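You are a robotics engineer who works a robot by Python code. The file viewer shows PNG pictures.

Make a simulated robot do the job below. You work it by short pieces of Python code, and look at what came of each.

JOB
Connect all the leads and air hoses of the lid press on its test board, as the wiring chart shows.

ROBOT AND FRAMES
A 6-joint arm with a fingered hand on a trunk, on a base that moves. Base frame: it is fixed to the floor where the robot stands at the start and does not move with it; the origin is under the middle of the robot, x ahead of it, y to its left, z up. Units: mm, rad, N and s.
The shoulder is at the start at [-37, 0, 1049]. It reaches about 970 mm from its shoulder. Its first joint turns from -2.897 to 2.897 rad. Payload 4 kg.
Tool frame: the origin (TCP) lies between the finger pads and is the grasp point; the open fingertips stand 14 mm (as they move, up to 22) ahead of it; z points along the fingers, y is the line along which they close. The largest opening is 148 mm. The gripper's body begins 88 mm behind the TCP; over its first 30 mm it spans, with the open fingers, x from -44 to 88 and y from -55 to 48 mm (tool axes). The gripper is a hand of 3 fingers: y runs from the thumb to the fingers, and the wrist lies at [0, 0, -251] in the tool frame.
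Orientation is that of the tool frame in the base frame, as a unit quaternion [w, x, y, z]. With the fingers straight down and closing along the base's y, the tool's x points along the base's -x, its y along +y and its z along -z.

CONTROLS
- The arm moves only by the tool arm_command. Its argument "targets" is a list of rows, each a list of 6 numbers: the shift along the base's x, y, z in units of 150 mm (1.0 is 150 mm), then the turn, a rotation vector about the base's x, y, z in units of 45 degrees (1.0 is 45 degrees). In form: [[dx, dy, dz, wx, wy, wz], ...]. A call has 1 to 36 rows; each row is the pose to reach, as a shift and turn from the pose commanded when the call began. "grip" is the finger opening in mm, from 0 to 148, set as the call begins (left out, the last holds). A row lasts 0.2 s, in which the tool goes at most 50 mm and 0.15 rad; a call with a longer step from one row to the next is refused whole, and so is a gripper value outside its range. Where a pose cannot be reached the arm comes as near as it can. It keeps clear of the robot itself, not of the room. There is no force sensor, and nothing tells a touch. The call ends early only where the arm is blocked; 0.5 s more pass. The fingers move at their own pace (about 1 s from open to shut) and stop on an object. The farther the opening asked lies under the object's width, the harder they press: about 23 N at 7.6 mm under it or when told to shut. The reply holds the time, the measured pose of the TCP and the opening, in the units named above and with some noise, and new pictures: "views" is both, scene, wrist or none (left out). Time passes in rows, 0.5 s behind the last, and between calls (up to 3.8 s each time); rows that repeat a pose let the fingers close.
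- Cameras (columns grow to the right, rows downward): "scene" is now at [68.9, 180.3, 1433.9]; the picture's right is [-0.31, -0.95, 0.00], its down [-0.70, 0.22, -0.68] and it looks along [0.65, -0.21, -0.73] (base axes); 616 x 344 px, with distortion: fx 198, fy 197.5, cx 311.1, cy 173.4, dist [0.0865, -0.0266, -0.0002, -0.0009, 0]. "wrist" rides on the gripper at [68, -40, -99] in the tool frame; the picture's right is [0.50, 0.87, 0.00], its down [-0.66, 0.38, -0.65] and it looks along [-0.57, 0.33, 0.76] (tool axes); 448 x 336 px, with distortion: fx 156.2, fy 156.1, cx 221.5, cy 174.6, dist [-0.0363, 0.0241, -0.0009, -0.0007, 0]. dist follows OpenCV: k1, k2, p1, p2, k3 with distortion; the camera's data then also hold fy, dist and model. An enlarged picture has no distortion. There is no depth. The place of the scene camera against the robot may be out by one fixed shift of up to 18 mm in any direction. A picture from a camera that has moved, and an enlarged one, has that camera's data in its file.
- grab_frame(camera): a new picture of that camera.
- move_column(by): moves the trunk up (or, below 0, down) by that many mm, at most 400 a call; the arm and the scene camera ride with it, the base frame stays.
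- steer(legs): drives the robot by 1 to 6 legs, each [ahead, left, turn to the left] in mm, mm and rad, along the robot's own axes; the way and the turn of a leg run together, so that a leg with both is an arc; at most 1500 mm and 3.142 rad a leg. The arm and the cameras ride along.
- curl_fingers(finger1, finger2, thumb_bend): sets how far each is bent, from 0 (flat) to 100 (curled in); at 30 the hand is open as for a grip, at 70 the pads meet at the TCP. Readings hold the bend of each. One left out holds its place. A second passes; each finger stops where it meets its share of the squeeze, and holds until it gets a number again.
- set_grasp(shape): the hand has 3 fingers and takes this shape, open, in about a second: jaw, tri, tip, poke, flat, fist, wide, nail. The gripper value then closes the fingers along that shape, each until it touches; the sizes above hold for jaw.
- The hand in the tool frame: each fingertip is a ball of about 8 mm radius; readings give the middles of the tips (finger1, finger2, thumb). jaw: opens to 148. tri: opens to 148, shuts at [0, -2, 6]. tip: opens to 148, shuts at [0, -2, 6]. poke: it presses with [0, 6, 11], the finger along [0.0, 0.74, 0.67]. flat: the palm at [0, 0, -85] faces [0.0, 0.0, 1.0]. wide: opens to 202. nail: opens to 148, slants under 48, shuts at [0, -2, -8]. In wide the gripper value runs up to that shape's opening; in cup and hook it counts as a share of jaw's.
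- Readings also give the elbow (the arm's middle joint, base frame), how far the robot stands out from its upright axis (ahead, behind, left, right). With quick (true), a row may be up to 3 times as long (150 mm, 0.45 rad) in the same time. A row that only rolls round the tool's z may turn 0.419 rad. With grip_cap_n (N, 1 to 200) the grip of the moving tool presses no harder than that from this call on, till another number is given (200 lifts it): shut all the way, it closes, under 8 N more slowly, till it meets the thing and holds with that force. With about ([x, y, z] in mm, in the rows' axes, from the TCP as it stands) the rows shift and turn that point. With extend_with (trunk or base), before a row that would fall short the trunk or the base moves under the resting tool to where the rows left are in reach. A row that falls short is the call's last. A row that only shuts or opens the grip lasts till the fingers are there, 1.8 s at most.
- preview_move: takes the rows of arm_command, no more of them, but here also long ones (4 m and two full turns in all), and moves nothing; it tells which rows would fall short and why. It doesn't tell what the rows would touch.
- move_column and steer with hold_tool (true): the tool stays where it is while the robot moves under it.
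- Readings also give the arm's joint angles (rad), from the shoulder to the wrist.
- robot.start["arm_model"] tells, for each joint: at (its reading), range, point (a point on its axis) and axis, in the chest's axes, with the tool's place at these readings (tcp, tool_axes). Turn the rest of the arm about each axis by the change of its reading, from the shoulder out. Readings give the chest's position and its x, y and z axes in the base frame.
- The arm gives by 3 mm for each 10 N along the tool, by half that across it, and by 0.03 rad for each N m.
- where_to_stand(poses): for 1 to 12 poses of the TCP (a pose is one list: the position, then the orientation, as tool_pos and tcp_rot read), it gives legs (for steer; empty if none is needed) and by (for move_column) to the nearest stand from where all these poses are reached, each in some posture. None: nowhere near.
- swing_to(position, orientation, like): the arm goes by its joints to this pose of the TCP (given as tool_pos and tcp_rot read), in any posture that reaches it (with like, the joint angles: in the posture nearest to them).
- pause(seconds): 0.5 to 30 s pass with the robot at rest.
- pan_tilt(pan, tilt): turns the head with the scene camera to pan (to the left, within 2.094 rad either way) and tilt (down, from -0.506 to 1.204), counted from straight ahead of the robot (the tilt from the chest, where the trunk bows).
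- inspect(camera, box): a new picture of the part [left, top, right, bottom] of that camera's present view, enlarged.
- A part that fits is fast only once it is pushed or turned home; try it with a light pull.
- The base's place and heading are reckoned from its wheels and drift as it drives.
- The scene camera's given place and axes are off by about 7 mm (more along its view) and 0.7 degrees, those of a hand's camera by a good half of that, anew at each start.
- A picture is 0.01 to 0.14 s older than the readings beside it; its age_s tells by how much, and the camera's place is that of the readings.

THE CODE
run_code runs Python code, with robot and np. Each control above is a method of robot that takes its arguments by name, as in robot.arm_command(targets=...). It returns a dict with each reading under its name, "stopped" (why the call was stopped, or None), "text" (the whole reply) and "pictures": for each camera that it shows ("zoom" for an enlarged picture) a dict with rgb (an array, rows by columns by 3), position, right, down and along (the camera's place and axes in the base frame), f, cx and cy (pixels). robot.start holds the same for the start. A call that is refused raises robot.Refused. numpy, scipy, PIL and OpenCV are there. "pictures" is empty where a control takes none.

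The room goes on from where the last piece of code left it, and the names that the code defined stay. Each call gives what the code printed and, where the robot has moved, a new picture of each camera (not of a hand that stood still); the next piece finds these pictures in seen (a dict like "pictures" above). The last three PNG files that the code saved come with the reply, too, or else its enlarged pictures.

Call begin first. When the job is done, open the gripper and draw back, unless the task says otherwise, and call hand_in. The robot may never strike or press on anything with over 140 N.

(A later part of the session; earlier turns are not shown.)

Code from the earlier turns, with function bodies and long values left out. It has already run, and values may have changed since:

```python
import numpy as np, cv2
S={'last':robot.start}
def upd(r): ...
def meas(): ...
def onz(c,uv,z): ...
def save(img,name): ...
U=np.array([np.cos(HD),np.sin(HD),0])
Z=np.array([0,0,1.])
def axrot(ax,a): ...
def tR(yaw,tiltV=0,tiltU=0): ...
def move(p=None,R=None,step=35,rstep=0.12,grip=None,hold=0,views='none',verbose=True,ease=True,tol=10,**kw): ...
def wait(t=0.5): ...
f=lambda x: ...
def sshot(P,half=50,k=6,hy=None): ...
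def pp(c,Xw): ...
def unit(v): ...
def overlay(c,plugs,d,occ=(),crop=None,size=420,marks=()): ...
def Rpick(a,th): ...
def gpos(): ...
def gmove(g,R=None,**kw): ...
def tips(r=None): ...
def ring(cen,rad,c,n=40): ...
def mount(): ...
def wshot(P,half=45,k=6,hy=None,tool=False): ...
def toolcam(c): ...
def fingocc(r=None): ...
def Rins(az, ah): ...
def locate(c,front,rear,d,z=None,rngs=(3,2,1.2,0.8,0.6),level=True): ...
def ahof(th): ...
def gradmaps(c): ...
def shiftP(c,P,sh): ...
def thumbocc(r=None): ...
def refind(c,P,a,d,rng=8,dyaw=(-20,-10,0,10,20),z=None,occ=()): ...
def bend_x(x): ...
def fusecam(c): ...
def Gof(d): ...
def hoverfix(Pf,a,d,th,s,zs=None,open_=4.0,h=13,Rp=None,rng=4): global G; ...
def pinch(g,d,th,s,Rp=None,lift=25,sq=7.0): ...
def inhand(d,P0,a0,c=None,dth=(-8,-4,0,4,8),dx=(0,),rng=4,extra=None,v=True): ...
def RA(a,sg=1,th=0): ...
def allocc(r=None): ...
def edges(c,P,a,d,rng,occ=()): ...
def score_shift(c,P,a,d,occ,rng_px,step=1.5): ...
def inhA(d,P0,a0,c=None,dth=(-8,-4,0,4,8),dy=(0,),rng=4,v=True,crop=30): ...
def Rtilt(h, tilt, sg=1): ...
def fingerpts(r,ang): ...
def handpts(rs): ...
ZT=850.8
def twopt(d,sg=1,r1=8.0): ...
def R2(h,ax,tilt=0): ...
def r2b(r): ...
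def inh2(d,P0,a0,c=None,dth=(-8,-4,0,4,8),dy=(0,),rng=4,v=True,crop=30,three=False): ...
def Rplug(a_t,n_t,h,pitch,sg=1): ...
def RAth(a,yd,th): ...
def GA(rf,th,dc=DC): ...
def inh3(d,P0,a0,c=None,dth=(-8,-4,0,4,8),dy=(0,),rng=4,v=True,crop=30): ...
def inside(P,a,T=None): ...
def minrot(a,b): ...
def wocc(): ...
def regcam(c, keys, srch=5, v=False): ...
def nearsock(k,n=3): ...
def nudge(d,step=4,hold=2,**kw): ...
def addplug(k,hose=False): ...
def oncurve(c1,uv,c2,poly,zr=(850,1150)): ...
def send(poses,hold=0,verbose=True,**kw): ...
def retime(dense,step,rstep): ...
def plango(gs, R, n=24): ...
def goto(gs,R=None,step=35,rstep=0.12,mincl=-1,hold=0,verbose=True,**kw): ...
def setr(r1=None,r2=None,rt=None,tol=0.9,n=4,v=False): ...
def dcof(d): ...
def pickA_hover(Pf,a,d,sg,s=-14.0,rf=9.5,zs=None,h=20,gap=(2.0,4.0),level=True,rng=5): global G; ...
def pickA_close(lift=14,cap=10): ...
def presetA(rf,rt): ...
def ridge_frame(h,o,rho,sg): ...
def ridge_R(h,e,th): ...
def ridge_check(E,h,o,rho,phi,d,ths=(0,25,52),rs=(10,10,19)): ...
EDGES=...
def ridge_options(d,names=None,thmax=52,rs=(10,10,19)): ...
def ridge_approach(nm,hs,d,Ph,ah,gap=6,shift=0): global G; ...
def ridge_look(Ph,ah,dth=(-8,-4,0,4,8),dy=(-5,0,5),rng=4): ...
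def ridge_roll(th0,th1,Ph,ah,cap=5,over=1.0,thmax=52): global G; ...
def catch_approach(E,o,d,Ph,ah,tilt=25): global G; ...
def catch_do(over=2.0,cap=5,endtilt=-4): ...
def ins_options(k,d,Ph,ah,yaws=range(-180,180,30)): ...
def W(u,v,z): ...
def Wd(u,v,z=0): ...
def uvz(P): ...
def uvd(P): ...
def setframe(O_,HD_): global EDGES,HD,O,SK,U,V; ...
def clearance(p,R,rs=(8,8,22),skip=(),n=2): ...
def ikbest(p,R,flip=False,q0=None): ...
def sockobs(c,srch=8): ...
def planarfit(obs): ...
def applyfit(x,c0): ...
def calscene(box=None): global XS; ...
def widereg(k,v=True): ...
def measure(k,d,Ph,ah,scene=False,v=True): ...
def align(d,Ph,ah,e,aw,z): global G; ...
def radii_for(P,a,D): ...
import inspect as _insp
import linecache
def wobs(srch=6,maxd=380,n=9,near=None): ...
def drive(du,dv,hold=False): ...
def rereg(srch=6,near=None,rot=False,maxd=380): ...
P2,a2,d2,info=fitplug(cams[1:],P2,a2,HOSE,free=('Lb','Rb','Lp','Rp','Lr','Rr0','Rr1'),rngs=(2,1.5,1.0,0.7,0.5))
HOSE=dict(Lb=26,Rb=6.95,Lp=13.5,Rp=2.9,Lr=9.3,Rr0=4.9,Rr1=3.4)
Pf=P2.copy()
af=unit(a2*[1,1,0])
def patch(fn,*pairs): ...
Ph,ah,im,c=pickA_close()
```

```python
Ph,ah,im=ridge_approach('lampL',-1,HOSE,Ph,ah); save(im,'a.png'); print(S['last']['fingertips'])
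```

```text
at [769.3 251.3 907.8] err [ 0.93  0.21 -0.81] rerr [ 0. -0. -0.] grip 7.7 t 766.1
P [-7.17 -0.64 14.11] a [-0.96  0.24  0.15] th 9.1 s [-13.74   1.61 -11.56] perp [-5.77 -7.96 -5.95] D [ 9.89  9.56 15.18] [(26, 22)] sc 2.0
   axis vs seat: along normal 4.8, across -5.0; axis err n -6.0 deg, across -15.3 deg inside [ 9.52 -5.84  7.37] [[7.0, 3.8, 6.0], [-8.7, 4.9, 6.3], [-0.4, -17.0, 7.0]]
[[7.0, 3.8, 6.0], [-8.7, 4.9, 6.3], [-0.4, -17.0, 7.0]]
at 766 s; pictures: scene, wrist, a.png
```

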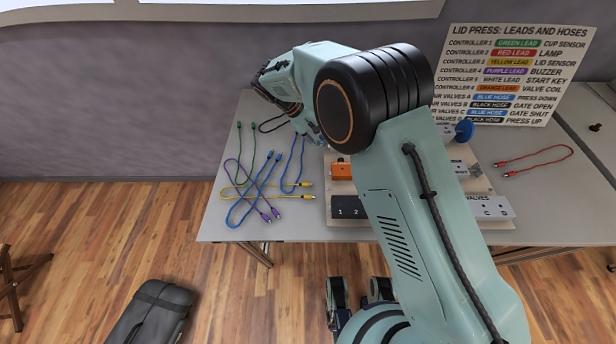

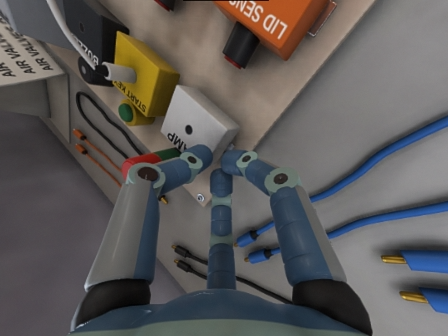

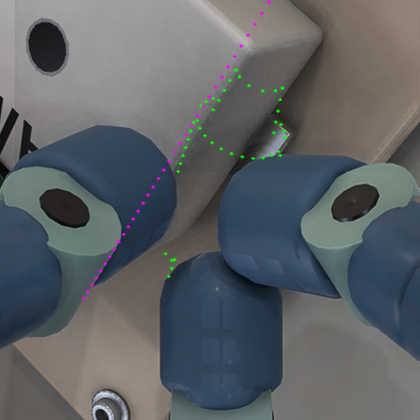

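```python
nudge(S['rg']['nrm']*30,step=15,hold=0); G=np.array([0,0,6.])
goto([W(700,520,960),W(730,610,900)],tR(0),grip=14,grip_cap_n=200)
def touchtest(z0,z1,st=1.5):
    out=[]
    for z in np.arange(z0,z1,-st):
        r=move(np.r_[S['p'][:2],z],step=6,hold=2,verbose=False); T=np.array(r['fingertips']); pm=meas()[0]
        c=robot.grab_frame(camera='wrist')['pictures']['wrist']; zc=c['position'][2]-(S['R']@mount()['position'])[2]
        print('cmd %.1f meas %.1f cam %.1f  tip height %.1f'%(z,pm[2],zc,(pm[2]+zc)/2-T[:,2].mean()-ZT),np.hypot(T[:,0],T[:,1]).round(1),T[:,2])
touchtest(ZT+6+11,ZT+6+1.5)
nudge([0,0,20],step=10,hold=0); upd(robot.set_grasp(shape='nail')); move(grip=14,hold=6,verbose=False)
touchtest(ZT-8+17,ZT-8+4)
c=wshot(np.array([0,0,-5.]),55,4,45,tool=True); save(c['rgb'],'a.png')
nudge([0,0,30],step=10,hold=0)
```

```text
at [730. 610. 900.] err [ 1.81 -1.15 -1.8 ] grip 14.3 q [-0.53  0.88  0.    0.8  -0.1   1.31 -1.28]
cmd 867.8 meas 866.0 cam 865.7  tip height 9.0 [14.3 14.6 14.9] [6.1 5.9 6.1]
cmd 866.3 meas 865.0 cam 865.9  tip height 8.6 [14.3 14.6 14.9] [6.1 5.9 6.1]
cmd 864.8 meas 865.3 cam 866.0  tip height 8.8 [14.3 14.6 14.9] [6.1 5.9 6.1]
cmd 863.3 meas 865.4 cam 866.0  tip height 9.0 [13.3 14.6 14.9] [5.7 5.9 6.1]
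cmd 861.8 meas 865.6 cam 865.2  tip height 8.9 [15.4 14.6 13.8] [5.9 5.9 5.4]
cmd 860.3 meas 865.3 cam 864.9  tip height 8.1 [14.4 14.6 15.6] [5.9 5.9 6.8]
cmd 858.8 meas 865.5 cam 865.2  tip height 8.3 [14.4 14.6 15.6] [5.9 5.9 6.8]
cmd 859.8 meas 857.3 cam 858.2  tip height 14.9 [14.7 15.7 14.8] [-8.  -7.9 -8.1]
cmd 858.3 meas 857.1 cam 856.7  tip height 14.1 [14.7 15.7 14.8] [-8.  -7.9 -8.1]
cmd 856.8 meas 854.9 cam 856.1  tip height 12.7 [14.7 15.7 14.8] [-8.  -7.9 -8.1]
cmd 855.3 meas 855.3 cam 854.0  tip height 11.8 [14.7 15.7 14.8] [-8.  -7.9 -8.1]
cmd 853.8 meas 853.6 cam 852.2  tip height 10.1 [14.7 15.7 14.8] [-8.  -7.9 -8.1]
cmd 852.3 meas 851.0 cam 850.2  tip height 7.8 [14.7 15.7 14.8] [-8.  -7.9 -8.1]
cmd 850.8 meas 850.6 cam 849.6  tip height 7.3 [14.7 15.7 14.8] [-8.  -7.9 -8.1]
cmd 849.3 meas 850.1 cam 849.4  tip height 6.9 [14.7 15.7 14.8] [-8.  -7.9 -8.1]
cmd 847.8 meas 849.5 cam 849.6  tip height 6.5 [15.3 15.7 14.8] [-7.3 -7.9 -8.1]
at 792 s; pictures: scene, wrist, a.png
```

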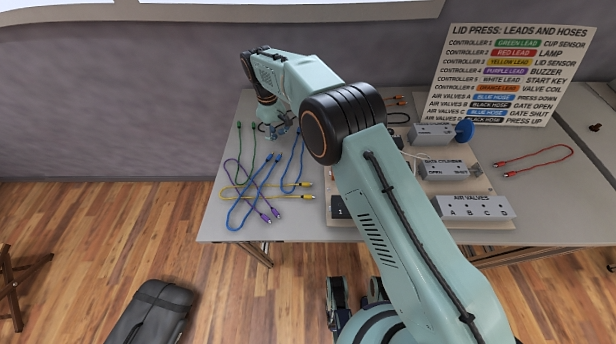

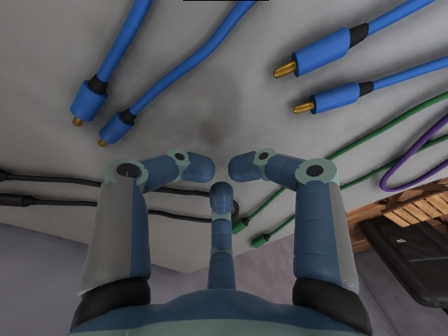

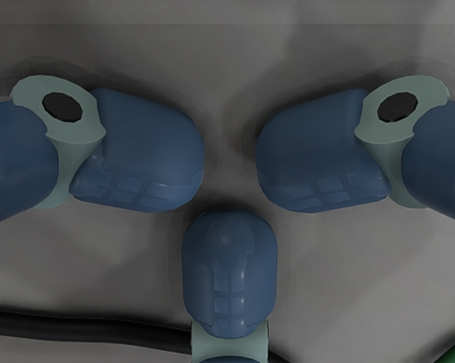

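```python
ZN=-7.8
def fingerpts(r,ang,zt=None):
    if zt is None: zt=ZN if np.mean([t[2] for t in S['last']['fingertips']])<0 else 6.
    rad=np.array([np.cos(ang),np.sin(ang),0]); al=np.radians(np.interp(r,[20,82],[30,0])) if zt>0 else np.radians(ALN)
    T=np.array([r,zt]);D=T+22.5*np.array([np.sin(al),-np.cos(al)]);M=np.array([37,-92.]);L=np.linalg.norm(D-M);L=min(L,87.6)
    x=(52.4**2-35.3**2+L*L)/(2*L);h=np.sqrt(max(0,52.4**2-x*x));e=(D-M)/np.linalg.norm(D-M);Pp=M+x*e+h*np.array([e[1],-e[0]])
    pts=[(T,8 if zt>0 else 7.3)]+[(T+(D-T)*s,9.8 if zt>0 else 8.3+1.5*s) for s in (0.35,0.7,1)]+[(D+(Pp-D)*s,9.8) for s in (0.33,0.66,1)]+[(Pp+(M-Pp)*s,10) for s in (0.25,0.5,0.75,1)]
    return [(p[0]*rad+p[1]*Z,R_) for p,R_ in pts]
ALN=62
c=wshot(np.array([0,0,-15.]),110,3,70,tool=True); ct=toolcam(c); im=ct['rgb'].copy(); T=np.array(S['last']['fingertips'])
for t,an in zip(T,(30,150,270)):
    for p_,r_ in fingerpts(np.hypot(*t[:2]),np.radians(an))[:7]:
        q=pp(ct,p_)[0]; cv2.circle(im,(int(q[0]),int(q[1])),int(ct['f']*r_/((p_-ct['position'])@ct['along'])),(0,255,0),1); cv2.circle(im,(int(q[0]),int(q[1])),2,(255,0,0),-1)
save(im,'b.png')
cw=fusecam(wshot(W(775,535,857),50,6,40)); save(cw['rgb'],'a.png')
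```

```text
at 792 s; pictures: b.png, a.png
```

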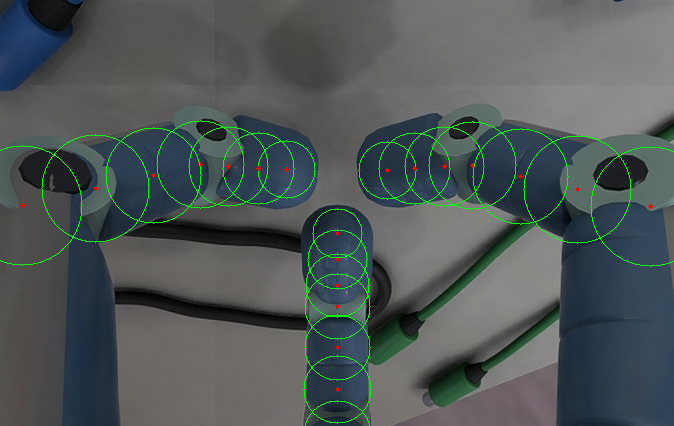

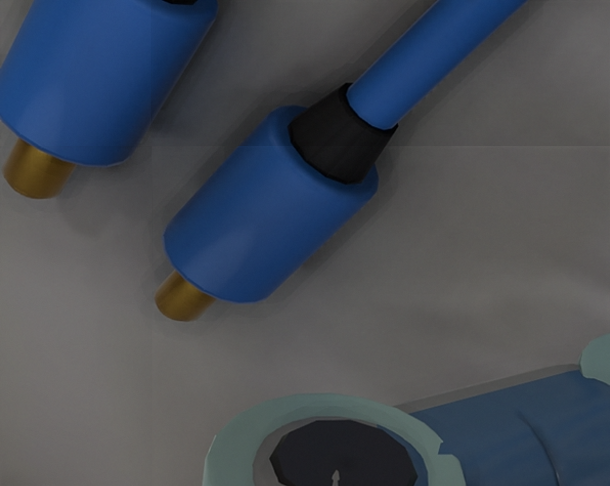

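```python
ALN=65
def isnail(r=None): return np.mean([t[2] for t in (r or S['last'])['fingertips']])<0
def allocc(r=None):
    r=r or S['last']; occ=[]
    for t,an in zip(np.array(r['fingertips']),np.radians((30,150,270))):
        al=np.radians(ALN if t[2]<-1 else 30); d=np.sin(al)*np.array([np.cos(an),np.sin(an),0])-np.cos(al)*Z
        for s_,R_ in [(0,8.5),(4,10.3),(9,10.8),(15,10.8),(22,10.5)]+([(32,10)] if t[2]>=-1 else []): occ.append((t+d*s_,R_))
    return occ
def pickN_hover(Pf,a,d,sg,s=-13.0,grip=28,zs=None,h=22,rng=5):
    global G
    S['sg']=sg; zs=ZT if zs is None else zs
    G=np.array([0,-4.8,ZN]); R_=RA(a,sg); g=Pf+s*a; g[2]=zs+7.3
    if not isnail(): upd(robot.set_grasp(shape='nail'))
    move(grip=grip,hold=1,verbose=False,grip_cap_n=200)
    if gpos()[2]>g[2]+75 or np.linalg.norm((gpos()-g)[:2])>20: goto([np.r_[gpos()[:2],max(gpos()[2],g[2]+55)],np.r_[g[:2],max(gpos()[2],g[2]+55)],g+[0,0,45]],R_,verbose=False)
    gmove(g+[0,0,h],R_,step=18,hold=3,verbose=False)
    c=fusecam(wshot(Pf-8*a,45,6,40))
    P,a1=refind(c,Pf,a,d,rng=rng,dyaw=(-10,-5,0,5,10),occ=wocc(),z=zs+d['Rb']-0.1)
    pm,Rm=meas(); mid=(pm+c['position']-Rm@mount()['position'])/2+Rm@G
    e=P+s*a1-mid; e[2]=0; ze=mid[2]-gpos()[2]; T=np.array(S['last']['fingertips'])
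    print('hover corr',uvd(e),'zerr %.1f'%ze,'clear',clearance(g-R_@G,R_,np.hypot(T[:,0],T[:,1]),skip=('table',)),T.tolist())
    S['pk']=dict(g=gpos()*[1,1,0]+e+[0,0,g[2]],a=a1,d=d,s=s,ze=ze)
    return overlay(c,[(P,a1)],d,wocc(),crop=35)
def pickN_close(lift=16,cap=5,press=0.5):
    k=S['pk']; g=k['g']; R_=RA(k['a'],S['sg']); d=k['d']
    gmove(np.r_[g[:2],gpos()[2]],R_,step=10,verbose=False)
    gmove(g+[0,0,4],step=7,verbose=False)
    r=gmove(g-[0,0,press],step=2,hold=2,verbose=False); print('down',r['fingertips'],meas()[0]-S['p'],'tip h %.1f'%(tips()[:,2].mean()-ZT))
    r=move(grip=0,grip_cap_n=cap,hold=5,verbose=False); print('shut',r['fingertips'])
    r=gmove(g+[0,0,lift],step=5,hold=1,verbose=False); print('up',r['fingertips'])
    T=np.array(r['fingertips']); ah=np.array([S['sg'],0,0.]); Ph=(T[0]+T[1])/4+T[2]/2-k['s']*ah
    return inh3(d,Ph,ah,dy=(-6,0,6),rng=5)
Pf,af=locate(cw,(207,266),(335,152),HOSE)
im=pickN_hover(Pf,af,HOSE,1); save(im,'a.png')
```

```text
plug [784.36 527.01 857.35] [ 0.99 -0.16  0.  ] [(77, 66)]
plug [782.23 526.   857.65] [ 0.99 -0.16  0.  ] [(73, 69)] score 7.4
hover corr [-4.71 -1.13  0.  ] zerr -2.3 clear [(61.9, 'board', 'f2'), (77.8, 'lamp', 'f2')] [[19.7, 11.4, -7.8], [-18.5, 10.5, -8.5], [0.2, -22.2, -7.8]]
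at 802 s; pictures: scene, wrist, a.png
```

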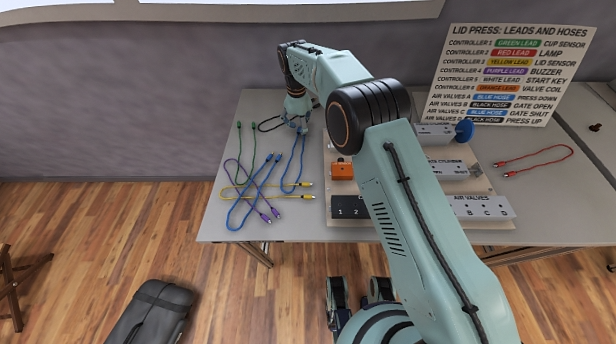

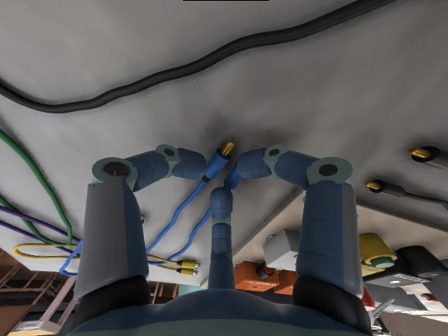

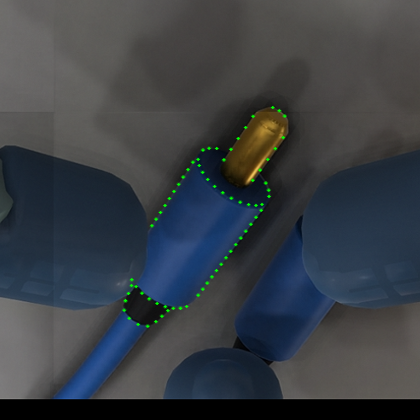

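```python
k=S['pk']; g=k['g'].copy(); R_=RA(k['a'],1)
r=move(grip=11,hold=3,verbose=False); print(r['fingertips']); G=np.array([0,-3.3,ZN])
gmove(np.r_[g[:2],ZT+28],R_,step=8,verbose=False)
for h in (21,19.5,18.5):
    gmove(np.r_[g[:2],ZT+h],step=3,hold=2,verbose=False); print(h,meas()[0]-S['p'],'tip h %.1f'%(tips()[:,2].mean()-ZT))
nudge(Wd(-3,30,0),step=6); nudge([0,0,16],step=8)
c=fusecam(wshot(gpos()-[0,0,28],60,5,50)); save(c['rgb'],'a.png')
```

```text
[[10.8, 5.9, -8.1], [-10.7, 5.3, -9.0], [0.6, -13.2, -8.1]]
21 [-0.3  -0.77 -2.  ] tip h 19.6
19.5 [ 1.1  -0.27 -0.4 ] tip h 19.2
18.5 [ 0.4  -0.07  0.3 ] tip h 19.2
at 815 s; pictures: scene, wrist, a.png
```

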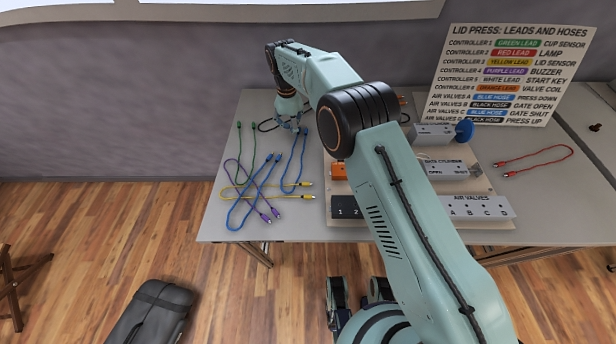

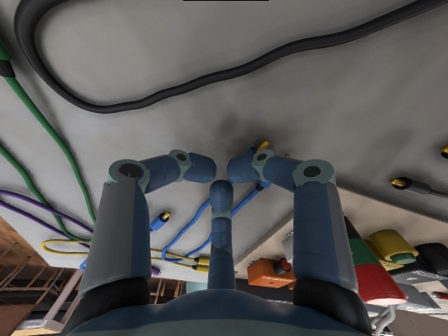

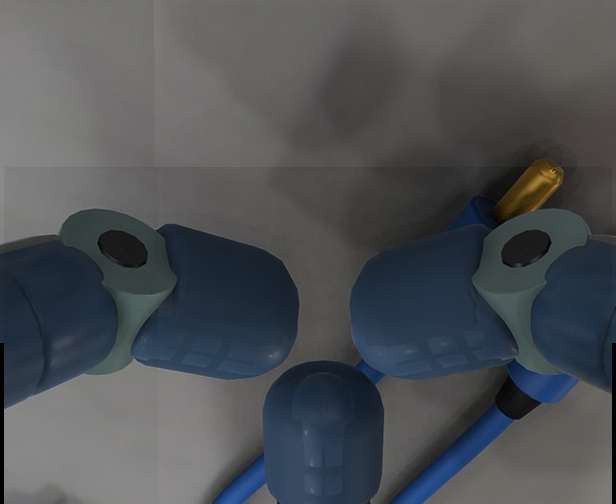

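```python
r=move(S['p']+[0,0,10],grip=60,hold=3,verbose=False)
c=fusecam(wshot(W(770,520,857),60,5,50)); save(c['rgb'],'a.png')
cs=sshot(W(740,530,857),30,6,25); save(cs['rgb'],'b.png')
P,a=refind(c,W(782,528,857.5),Wd(1,-0.16,0),HOSE,rng=8,occ=wocc())
```

```text
plug [781.56 527.1  857.5 ] [ 0.98 -0.18  0.  ] [(62, 56)] score 6.6
at 816 s; pictures: scene, wrist, a.png, b.png
```

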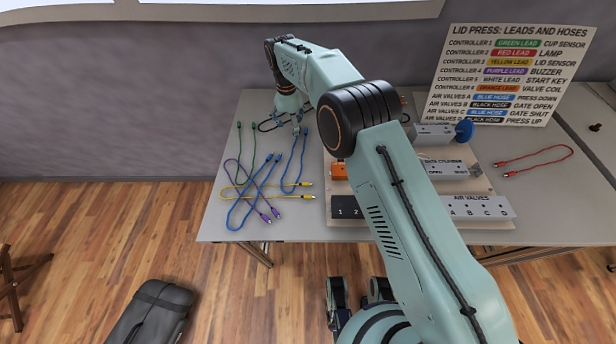

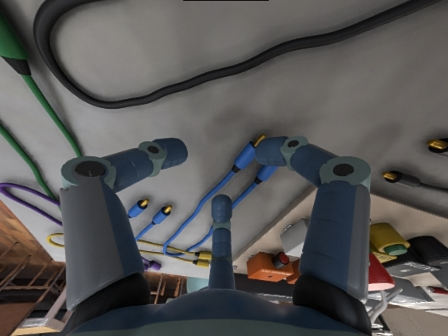

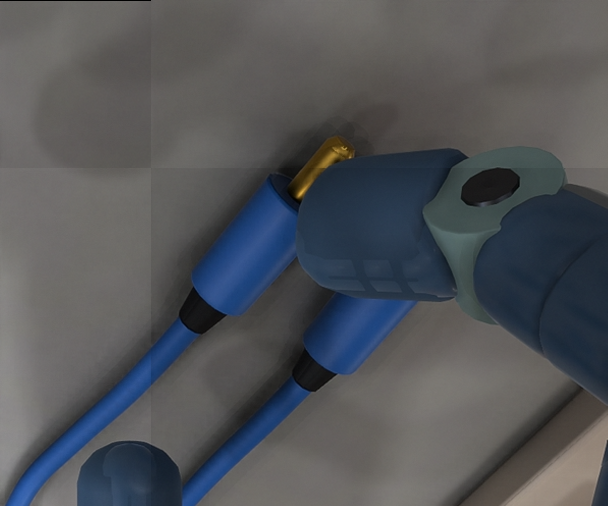

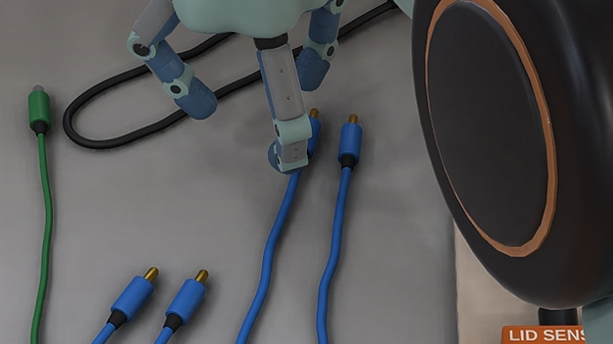

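```python
Pn,an=refind(c,W(775,504,857.5),Wd(1,0,0),HOSE,rng=6,occ=wocc())
nudge([0,0,20],step=20,hold=0); upd(robot.set_grasp(shape='jaw')); r=move(grip=110,hold=4,verbose=False); G=np.array(r['fingertips'][2]); print(G)
R_=axrot(U,np.radians(11))@RA(U,-1); print(uvd(R_[:,1]))
for u_ in (700,720,740): print(u_,[uvz(onz(cs,q,ZT+3)).round(0) for q in [(280,225),(335,225)]]) if u_==700 else None
goto([W(705,522,905)],R_); 
cs=sshot(W(740,530,857),30,6,25); save(overlay(cs,[(P,a),(Pn,an)],HOSE,marks=[np.array([W(u_,v_,ZT+3) for u_ in (700,720,740) for v_ in (500,520,540)])]),'b.png')
```

```text
plug [775.65 500.08 857.5 ] [ 1.   -0.08  0.  ] [(32, 32)] score 4.9
[ -0.7 -63.1   6.3]
[0.   0.98 0.19]
700 [array([698., 544., 854.]), array([697., 510., 854.])]
Traceback (most recent call last):
  File "code143", line 5, in <module>
    goto([W(705,522,905)],R_);
    ~~~~^^^^^^^^^^^^^^^^^^^^^
  File "code89", line 56, in goto
    dense,worst,cl=plango(gs,R); assert cl[0]>=mincl,('clearance',cl)
                   ~~~~~~^^^^^^
  File "code89", line 51, in plango
    qn,e,m=ik(p_,R_,q); assert e<2e-3 and m>0.01 and np.abs(qn-q).max()<0.6,('path fails',uvz(p_),qn,e,m); q=qn; worst=min(worst,m)
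                               ^^^^^^^^^^^^^^^^^^^^^^^^^^^^^^^^^^^^^^^^^^^^
AssertionError: ('path fails', array([801.89, 548.86, 906.21]), array([-0.38,  1.15,  0.  ,  0.21, -0.  ,  1.59,  1.  ]), np.float64(0.0035950352900456857), np.float64(0.1761922619965813))
at 820 s; pictures: scene, wrist
```

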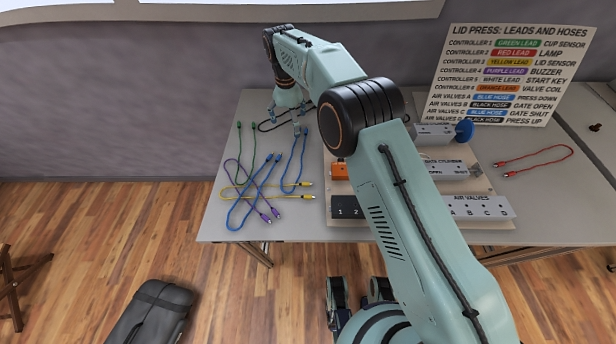

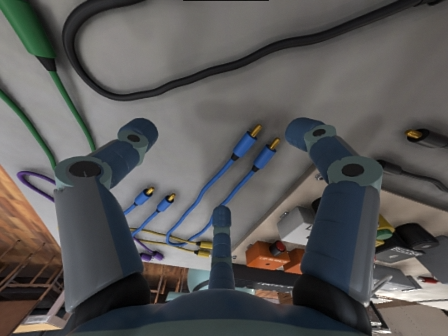

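```python
Gt=G.copy(); G=np.zeros(3); goto([W(700,560,925)],R_); G=Gt
gmove(W(698,527,890),step=15,verbose=False); gmove(W(698,527,ZT+10.8),step=8,hold=1)
gmove(W(735,521,ZT+10.8),step=10,verbose=False); gmove(W(762,516,ZT+10.8),step=8,verbose=False); gmove(W(762,542,ZT+10.8),step=7,hold=1,verbose=False)
gmove(W(762,538,ZT+45),step=12,hold=1)
c=fusecam(wshot(W(770,530,857),60,5,50)); save(c['rgb'],'a.png')
cs=sshot(W(740,530,857),30,6,25); save(cs['rgb'],'b.png')
```

```text
at [700. 560. 925.] err [ 1.99 -0.47 -1.9 ] grip 106.4 q [-0.41  0.61  0.    1.26  0.12  1.03 -1.23]
at [827.6 392.2 879.9] err [ 1.91 -0.28  0.08] rerr [ 0. -0. -0.] grip 106.4 t 830.1
at [890.4 386.9 913.4] err [ 0.03  0.13 -0.62] rerr [ 0. -0. -0.] grip 106.5 t 836.7
at 837 s; pictures: scene, wrist, a.png, b.png
```

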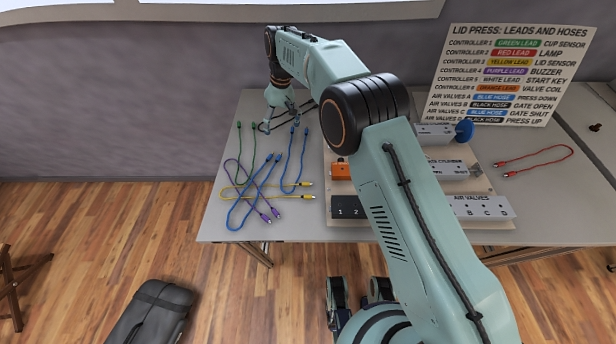

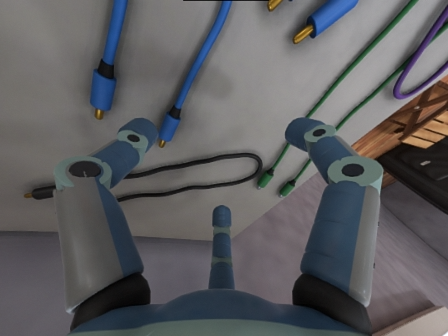

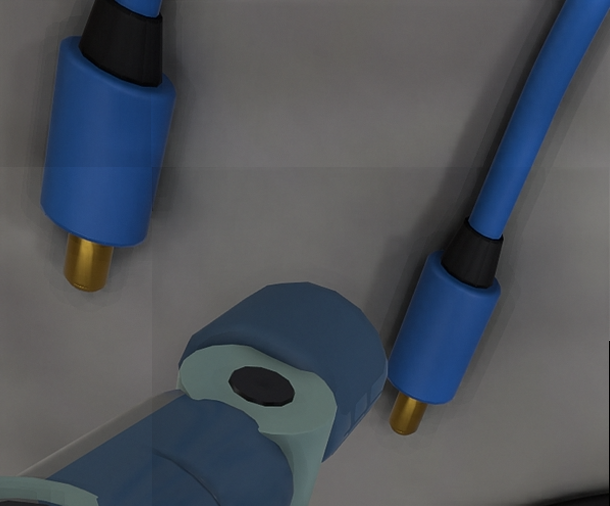

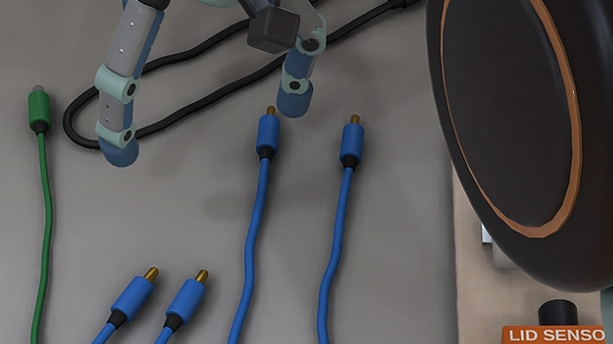

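```python
Pf,af=locate(c,(420,388),(463,272),HOSE)
G=np.zeros(3); move(S['p']+[0,0,15],RA(af,-1),grip=40,step=15,verbose=False)
im=pickN_hover(Pf,af,HOSE,-1); 
Ph,ah,im2,c=pickN_close(); save(np.hstack([im,im2]),'a.png')
```

```text
plug [786.01 555.16 857.35] [ 1.   -0.03  0.  ] [(80, 77)]
plug [785.86 555.04 857.65] [ 1.   -0.04  0.  ] [(70, 59)] score 6.9
hover corr [-2.43 -0.14  0.  ] zerr -0.7 clear [(62.8, 'board', 'f3'), (96.4, 'lamp', 'f3')] [[19.0, 11.3, -7.7], [-19.9, 11.8, -7.5], [-0.5, -21.4, -7.3]]
down [[19.0, 11.3, -7.7], [-19.9, 11.8, -7.5], [-0.5, -21.4, -7.3]] [1.89 0.45 0.  ] tip h 6.5
shut [[13.3, 8.5, -9.4], [-14.3, 9.6, -9.4], [0.0, -16.6, -9.6]]
up [[13.6, 7.9, -9.2], [-15.1, 8.4, -9.1], [0.2, -18.1, -8.9]]
P [-12.66  -3.64  -8.86] a [-1.    0.02 -0.06] th -3.4 s [-25.96   2.68 -13.12] perp [-1.89 -0.1  -0.8 ] D [12.21 11.99 14.22] [(50, 45)] sc 6.8
at 852 s; pictures: scene, wrist, a.png
```

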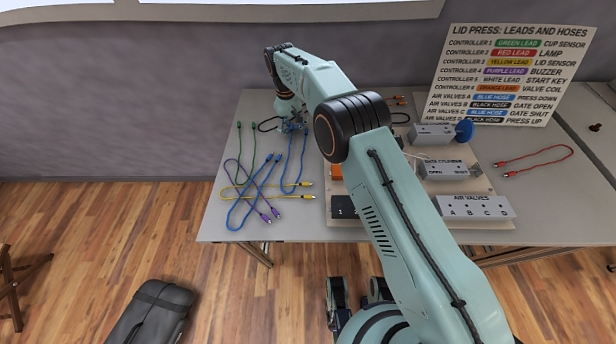

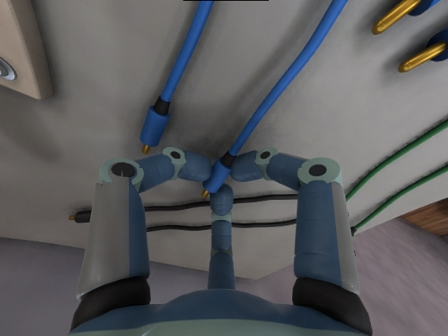

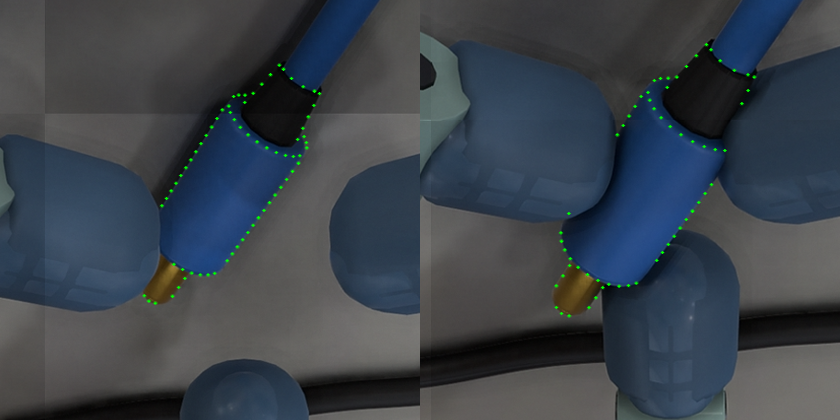

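```python
ims=[]
wait(6); Ph,ah,im,c=inh3(HOSE,Ph,ah,dth=(-4,0,4),rng=3); ims.append(im); print(S['last']['fingertips'])
r=move(grip_cap_n=12,hold=10,verbose=False); print(r['fingertips']); wait(3)
Ph,ah,im,c=inh3(HOSE,Ph,ah,dth=(-8,0,8),rng=4); ims.append(im)
save(np.hstack(ims),'a.png')
```

```text
P [-13.13  -3.52  -8.73] a [-0.99 -0.   -0.1 ] th -5.6 s [-26.6    1.95 -13.16] perp [-3.08 -0.18 -1.77] D [11.63 11.93 14.04] [(46, 41)] sc 6.6
[[13.6, 7.8, -9.2], [-15.1, 8.4, -9.1], [0.2, -17.4, -9.2]]
[[11.9, 7.0, -9.8], [-12.8, 7.1, -8.1], [0.2, -17.4, -9.2]]
P [-13.1   -3.55  -8.7 ] a [-0.98  0.01 -0.19] th -10.9 s [-24.62  -0.36 -13.04] perp [-4.65  0.53 -3.01] D [10.73 10.67 14.11] [(36, 31)] sc 5.2
at 863 s; pictures: scene, wrist, a.png
```

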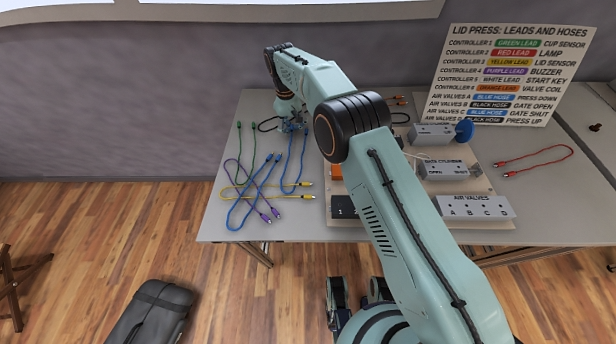

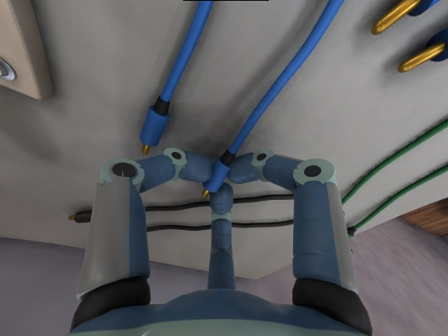

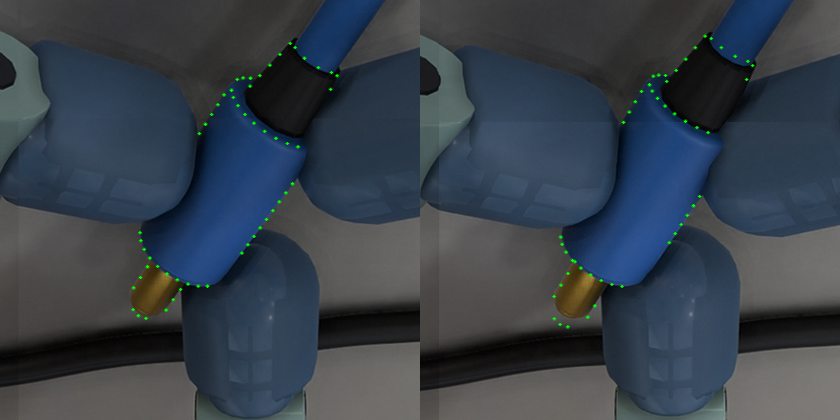

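```python
g=S['pk']['g']; gmove(g+[0,0,4],step=5,verbose=False,grip_cap_n=3); r=gmove(g+[0,0,0.5],step=2,hold=2,verbose=False); print(r['fingertips'])
def ridge_cl(nm,hs,sg,rho,phi,ths,d=HOSE,nail=True,shift=0):
    E,o=EDGES[nm]; h=hs*np.cross(Z,o); E=E+shift*h; sg0=S['sg']; S['sg']=sg
    e,y=ridge_frame(h,o,rho,sg); C=E+(d['Rb']-0.3)*(np.cos(np.radians(phi))*Z+np.sin(np.radians(phi))*o); out=[]
    for th in ths:
        r=np.interp(th,[0,20,40,60],[16.8,16.3,15,13.6]); R_=ridge_R(h,e,th); p=C-R_@np.array([0,-(r/2-np.sqrt(max(0,13**2-(0.866*r*np.sin(np.radians(th)))**2)))*-1,ZN])
        q,e_,m=ikbest(p,R_); out.append((th,round(m,2) if e_<2e-3 else -9,round(q[5],2),clearance(p,R_,(r,r,r),n=2)))
    S['sg']=sg0; return out
for rho,phi in ((25,45),(35,45),(45,45),(55,45)):
    print(rho,phi)
    for o_ in ridge_cl('lampL',-1,-1,rho,phi,(0,20,35,50)): print('  ',o_)
```

```text
[[13.9, 6.7, -9.6], [-14.2, 7.8, -8.6], [0.1, -16.7, -8.8]]
25 45
   (0, np.float64(0.79), np.float64(1.21), [(2.6, 'lamp', 'f3'), (19.2, 'tower', 'f3')])
   (20, np.float64(0.83), np.float64(0.86), [(2.6, 'lamp', 'f3'), (15.0, 'board', 'f1')])
   (35, np.float64(0.61), np.float64(0.73), [(2.7, 'lamp', 'f3'), (8.2, 'board', 'f1')])
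   (50, np.float64(0.43), np.float64(0.81), [(0.3, 'board', 'f1'), (1.4, 'lamp', 'f1')])
35 45
   (0, np.float64(0.66), np.float64(1.35), [(4.4, 'lamp', 'f3'), (19.2, 'tower', 'f3')])
   (20, np.float64(0.89), np.float64(1.03), [(4.5, 'lamp', 'f1'), (11.6, 'board', 'f1')])
   (35, np.float64(0.66), np.float64(0.9), [(1.6, 'lamp', 'f1'), (6.0, 'board', 'f1')])
   (50, np.float64(0.48), np.float64(0.94), [(-4.0, 'board', 'f1'), (-0.9, 'lamp', 'f1')])
45 45
   (0, np.float64(0.52), np.float64(1.49), [(6.0, 'lamp', 'f3'), (17.0, 'board', 'f1')])
   (20, np.float64(0.82), np.float64(1.19), [(2.5, 'lamp', 'f1'), (8.9, 'board', 'f1')])
   (35, np.float64(0.72), np.float64(1.07), [(-0.6, 'lamp', 'f1'), (4.0, 'board', 'f1')])
   (50, np.float64(0.52), np.float64(1.07), [(-6.4, 'board', 'f1'), (-3.9, 'lamp', 'f1')])
55 45
   (0, np.float64(0.37), np.float64(1.63), [(4.8, 'lamp', 'f2'), (12.8, 'board', 'f1')])
   (20, np.float64(0.66), np.float64(1.35), [(0.3, 'lamp', 'f1'), (6.7, 'board', 'f1')])
   (35, np.float64(0.77), np.float64(1.22), [(-3.0, 'lamp', 'f1'), (0.3, 'board', 'f1')])
   (50, np.float64(0.57), np.float64(1.2), [(-7.8, 'board', 'f1'), (-7.5, 'lamp', 'f1')])
at 866 s; pictures: scene, wrist
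```

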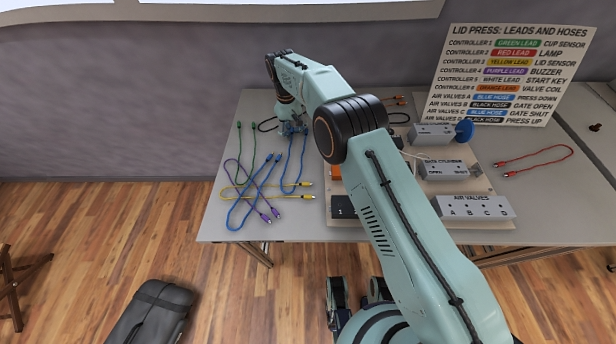

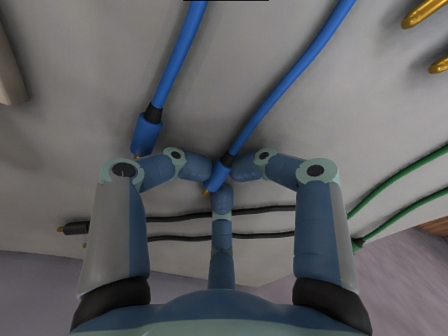

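```python
patch(ridge_approach,("rho,phi=(35,45) if thumbtop else (55,40)","rho,phi=((24,45) if isnail() else (35,45)) if thumbtop else (55,40)"))
r=move(grip=26,hold=3,verbose=False); gmove(g+[0,0,10],step=5,hold=2,verbose=False)
im=pickN_hover(g+13*S['pk']['a'],S['pk']['a'],HOSE,-1,h=16)
Ph,ah,im2,c=pickN_close(cap=4); 
assert S['score']>4 and abs(S['th'])<8
Ph,ah,im3=ridge_approach('lampL',-1,HOSE,Ph,ah); save(np.hstack([im,im2,im3]),'a.png')
```

```text
plug [784.9  555.71 857.65] [ 1.   -0.03  0.  ] [(70, 61)] score 7.0
hover corr [-0.28  0.17  0.  ] zerr 0.2 clear [(61.7, 'board', 'f3'), (94.3, 'lamp', 'f3')] [[18.7, 10.6, -8.5], [-18.9, 11.4, -8.2], [0.0, -22.1, -8.8]]
down [[18.7, 10.6, -8.5], [-18.0, 10.8, -8.8], [-0.2, -22.0, -8.0]] [ 0.06  0.6  -0.2 ] tip h 7.2
shut [[12.7, 7.2, -9.1], [-13.9, 8.9, -9.0], [-0.1, -18.5, -9.5]]
up [[14.1, 7.6, -8.2], [-14.9, 8.0, -9.1], [-0.1, -18.5, -9.5]]
P [-12.27  -3.7   -8.64] a [-1.    0.01 -0.08] th -4.6 s [-26.2    2.79 -12.23] perp [-1.66 -0.25 -1.83] D [11.71 11.67 14.78] [(49, 46)] sc 7.1
at [764.2 239.7 893.6] err [ 0.85 -0.54 -1.28] rerr [ 0.   -0.    0.01] grip 18.6 t 884.5
P [-11.81  -3.67  -8.69] a [-0.99  0.   -0.15] th -8.7 s [-25.37   1.98 -11.92] perp [-4.81  0.9  -2.14] D [12.16 11.3  13.6 ] [(47, 45)] sc 6.7
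   axis vs seat: along normal 4.1, across -0.1; axis err n 8.3 deg, across 3.2 deg inside [11.25  3.58 -0.48] [[14.0, 7.5, -9.6], [-13.9, 7.6, -8.1], [0.3, -17.1, -9.0]]
at 885 s; pictures: scene, wrist, a.png
```

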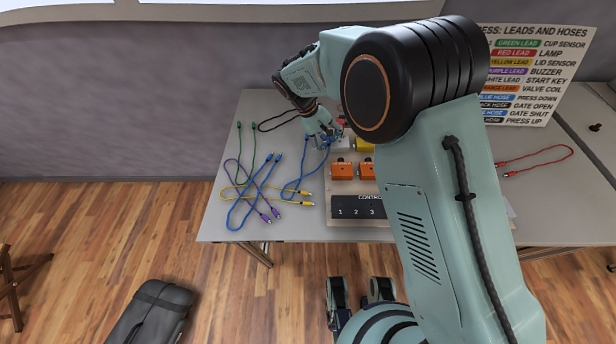

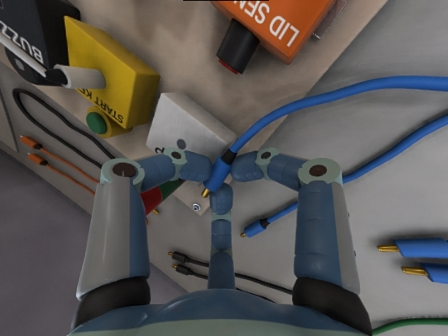

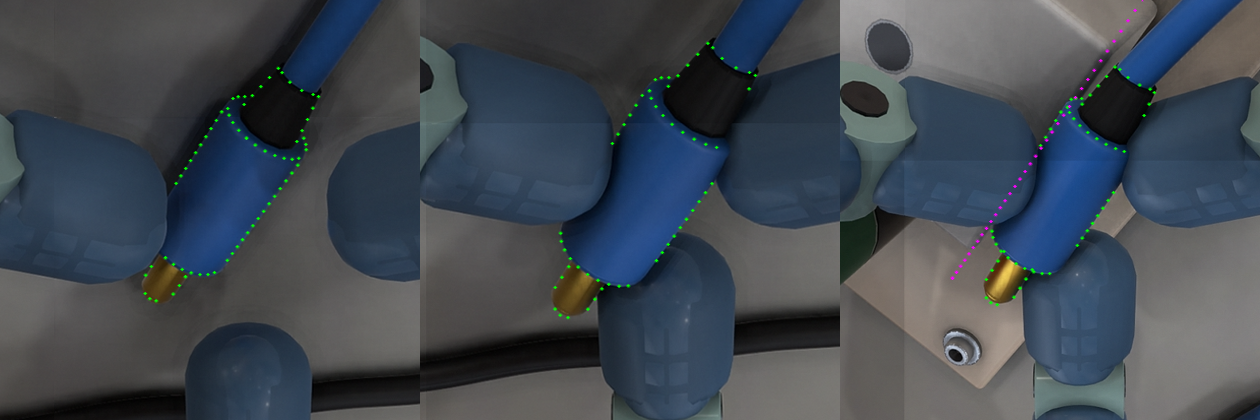

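```python
Ph,ah,im1=ridge_roll(0,24,Ph,ah,cap=4,thmax=48)
ims=[im1]
if S['score']>3.5 and S['th']>5:
    Ph,ah,im2=ridge_roll(24,48,Ph,ah,cap=4,thmax=48); ims.append(im2); print(meas()[0]-S['p'])
save(np.hstack(ims),'a.png')
```

```text
P [-10.6   -3.71  -8.05] a [-0.97  0.01  0.24] th 14.1 s [-23.58   3.02 -10.9 ] perp [ 5.5  -2.24  1.74] D [13.28 10.53 13.42] [(49, 41)] sc 6.1
   axis vs seat: along normal 1.3, across 0.6; axis err n 9.6 deg, across 3.1 deg inside [10.53  3.67  0.5 ] [[13.7, 8.2, -8.5], [-14.0, 6.6, -9.5], [0.3, -17.1, -9.0]]
P [-10.99  -4.19  -7.46] a [-0.85 -0.13  0.52] th 31.3 s [-21.88  -2.69  -8.94] perp [10.41 -1.7   4.88] D [14.02 11.76 14.07] [(51, 43)] sc 6.5
   axis vs seat: along normal 2.6, across 0.9; axis err n 12.5 deg, across 12.9 deg inside [11.13  7.88 -1.34] [[11.9, 8.0, -9.2], [-10.9, 7.7, -9.5], [0.6, -16.1, -8.8]]
[ 0.84 -0.93 -2.17]
at 890 s; pictures: scene, wrist, a.png
```

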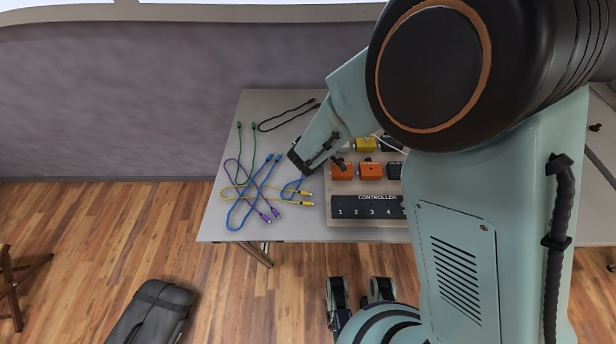

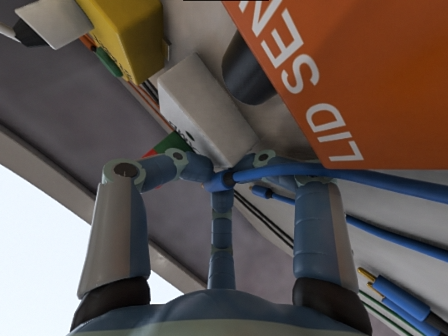

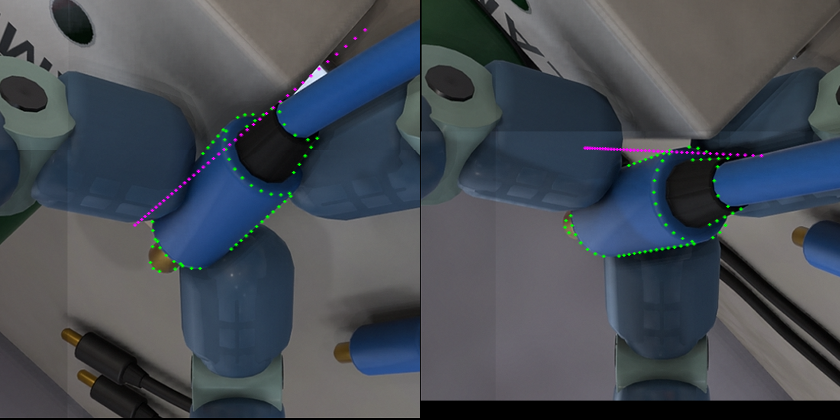

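```python
def lowest(R_,G_,names=('f1','f2','f3')):
    T=np.array(S['last']['fingertips']); return max(-(R_@(p_-G_))[2]+r_ for p_,r_,nm in handpts(np.hypot(T[:,0],T[:,1])) if nm in names)
def catch_approach(E,o,d,Ph,ah,tilt=22):
    global G
    h=-o; T=np.array(S['last']['fingertips']); mid=(T[0]+T[1])/4+T[2]/2; G=Ph+((mid-Ph)@ah)*ah; s=(G-Ph)@ah
    R_=Rtilt(h,tilt,S['sg']); tip=R_@(Ph+d['Lp']*ah-G); low=lowest(R_,G)
    hz=max(low+1.5,-s+2.0); eng=-tip[2]-hz
    g0=E+o*(tip@h+d['Rp']+4)+hz*Z
    print('catch: s %.1f height %.1f tip depth %.1f incl %.0f'%(s,hz,eng,np.degrees(np.arcsin(-(R_@ah)[2]))),clearance(g0-R_@G,R_,np.hypot(T[:,0],T[:,1])))
    S['ck']=dict(E=E,o=o,h=h,hz=hz,tilt=tilt,d=d,s=s)
    goto([np.r_[gpos()[:2],max(gpos()[2],g0[2]+25)],g0+o*4+25*Z],R_,step=25,rstep=0.13,verbose=False); gmove(g0,step=8,hold=2,verbose=False)
k=S['rg']; nudge(k['nrm']*14,step=5,hold=0); gmove(gpos()+Wd(0,20,20),RA(k['h'],S['sg']),step=15,rstep=0.12,hold=1,verbose=False)
Ph,ah,im1,_=inh3(HOSE,Ph,ah,dth=(-8,0,8,16),dy=(-6,0,6),rng=5); print(inside(Ph,ah),S['last']['fingertips'])
assert S['score']>4
catch_approach(*EDGES['lidL'],HOSE,Ph,ah)
Ph,ah,im2,c=inh3(HOSE,Ph,ah,dth=(-8,0,8,16),dy=(-6,0,6),rng=5); print(inside(Ph,ah),S['last']['fingertips'])
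save(np.hstack([im1,im2]),'a.png')
```

```text
P [-11.84  -4.39  -7.17] a [-0.84 -0.16  0.52] th 31.7 s [-22.12  -3.92  -9.43] perp [11.73 -1.49  5.16] D [14.3  11.71 14.34] [(48, 43)] sc 6.3
[10.86  8.84 -1.55] [[11.8, 7.2, -8.0], [-10.9, 7.7, -9.5], [0.6, -16.1, -8.8]]
catch: s -11.2 height 17.8 tip depth 1.9 incl 53 [(1.8, 'lid', 'f2'), (15.2, 's1', 'f2')]
P [-11.8   -4.42  -7.27] a [-0.83 -0.13  0.54] th 32.7 s [-21.59  -3.51  -9.66] perp [12.13 -1.39  5.41] D [15.05 11.84 14.12] [(51, 46)] sc 6.9
[11.22  8.99 -1.77] [[11.8, 7.2, -8.0], [-10.9, 7.7, -9.5], [0.6, -16.1, -8.8]]
at 900 s; pictures: scene, wrist, a.png
```

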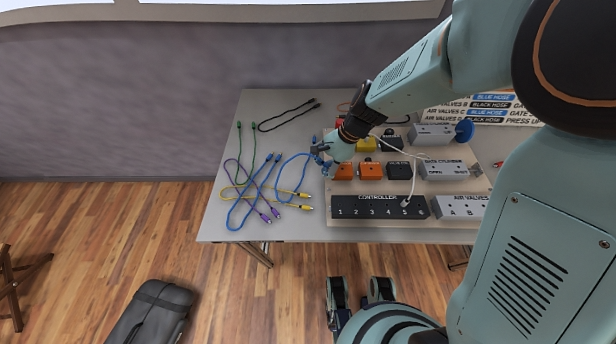

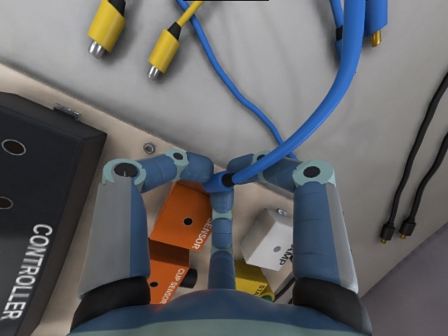

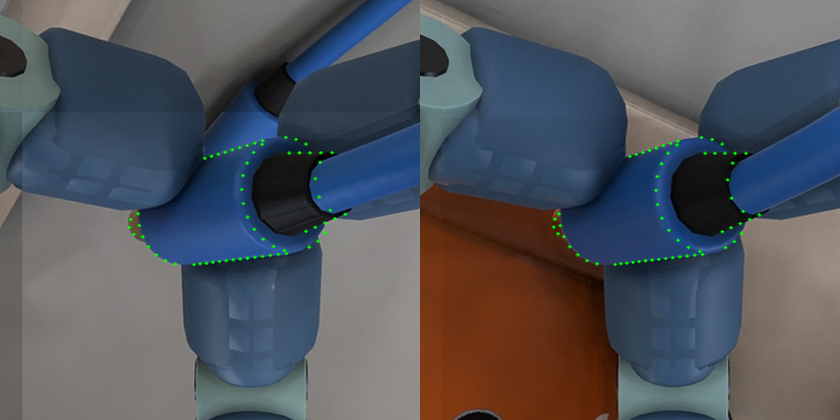

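```python
nudge(Wd(0,3,4),step=5,hold=0)
k=S['ck']; R_=Rtilt(k['h'],15,S['sg']); tip=R_@(Ph+HOSE['Lp']*ah-G); low=lowest(R_,G); hz=low+1.2; print(tip,low,'eng',-tip[2]-hz)
k['hz']=hz; k['tilt']=15
gmove(k['E']+k['o']*(tip@k['h']+6)+hz*Z,R_,step=4,rstep=0.06,hold=2)
ims=[]
for adv in (10,17):
    gmove(k['E']+k['o']*(tip@k['h']+3-adv)+hz*Z,step=2.5,hold=1,verbose=False); print(meas()[0]-S['p'],S['last']['fingertips'])
    t=np.radians(S['th']+16); a0=np.array([-np.cos(t),ah[1],np.sin(t)]); a0=unit(a0)
    Ph,ah,im,c=inh3(HOSE,G-k['s']*a0+np.array([0,0,1.]),a0,dth=(-16,-8,0,8,16),dy=(-6,0,6),rng=5); print(inside(Ph,ah)); ims.append(im)
    if S['score']<4 or S['th']<38: break
save(np.hstack(ims),'a.png')
```

```text
[ -7.68 -15.14 -17.86] 14.690523982138266 eng 1.9705187351526696
at [665.1 285.8 897.4] err [ 2.49 -1.08 -1.06] rerr [ 0. -0. -0.] grip 14.7 t 902.7
[ 1.51 -0.42 -0.66] [[10.0, 7.6, -8.9], [-10.9, 7.7, -9.5], [0.3, -13.7, -9.1]]
P [-9.67 -5.67 -8.15] a [-0.67 -0.41  0.62] th 42.8 s [-19.07  -5.49  -3.98] perp [12.81 -1.83  6.08] D [14.14 12.33 12.2 ] [(36, 31)] sc 5.0
[10.52  9.61 -2.27]
[ 2.7  -0.05 -0.86] [[10.0, 7.6, -8.9], [-10.9, 7.7, -9.5], [0.3, -13.7, -9.1]]
P [-7.88 -4.24 -9.87] a [-0.71 -0.24  0.66] th 42.9 s [-14.92  -0.47  -3.05] perp [12.88 -1.79  6.13] D [15.45 12.31 12.15] [(52, 48)] sc 6.4
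[11.39  9.29 -2.33]
at 907 s; pictures: scene, wrist, a.png
```

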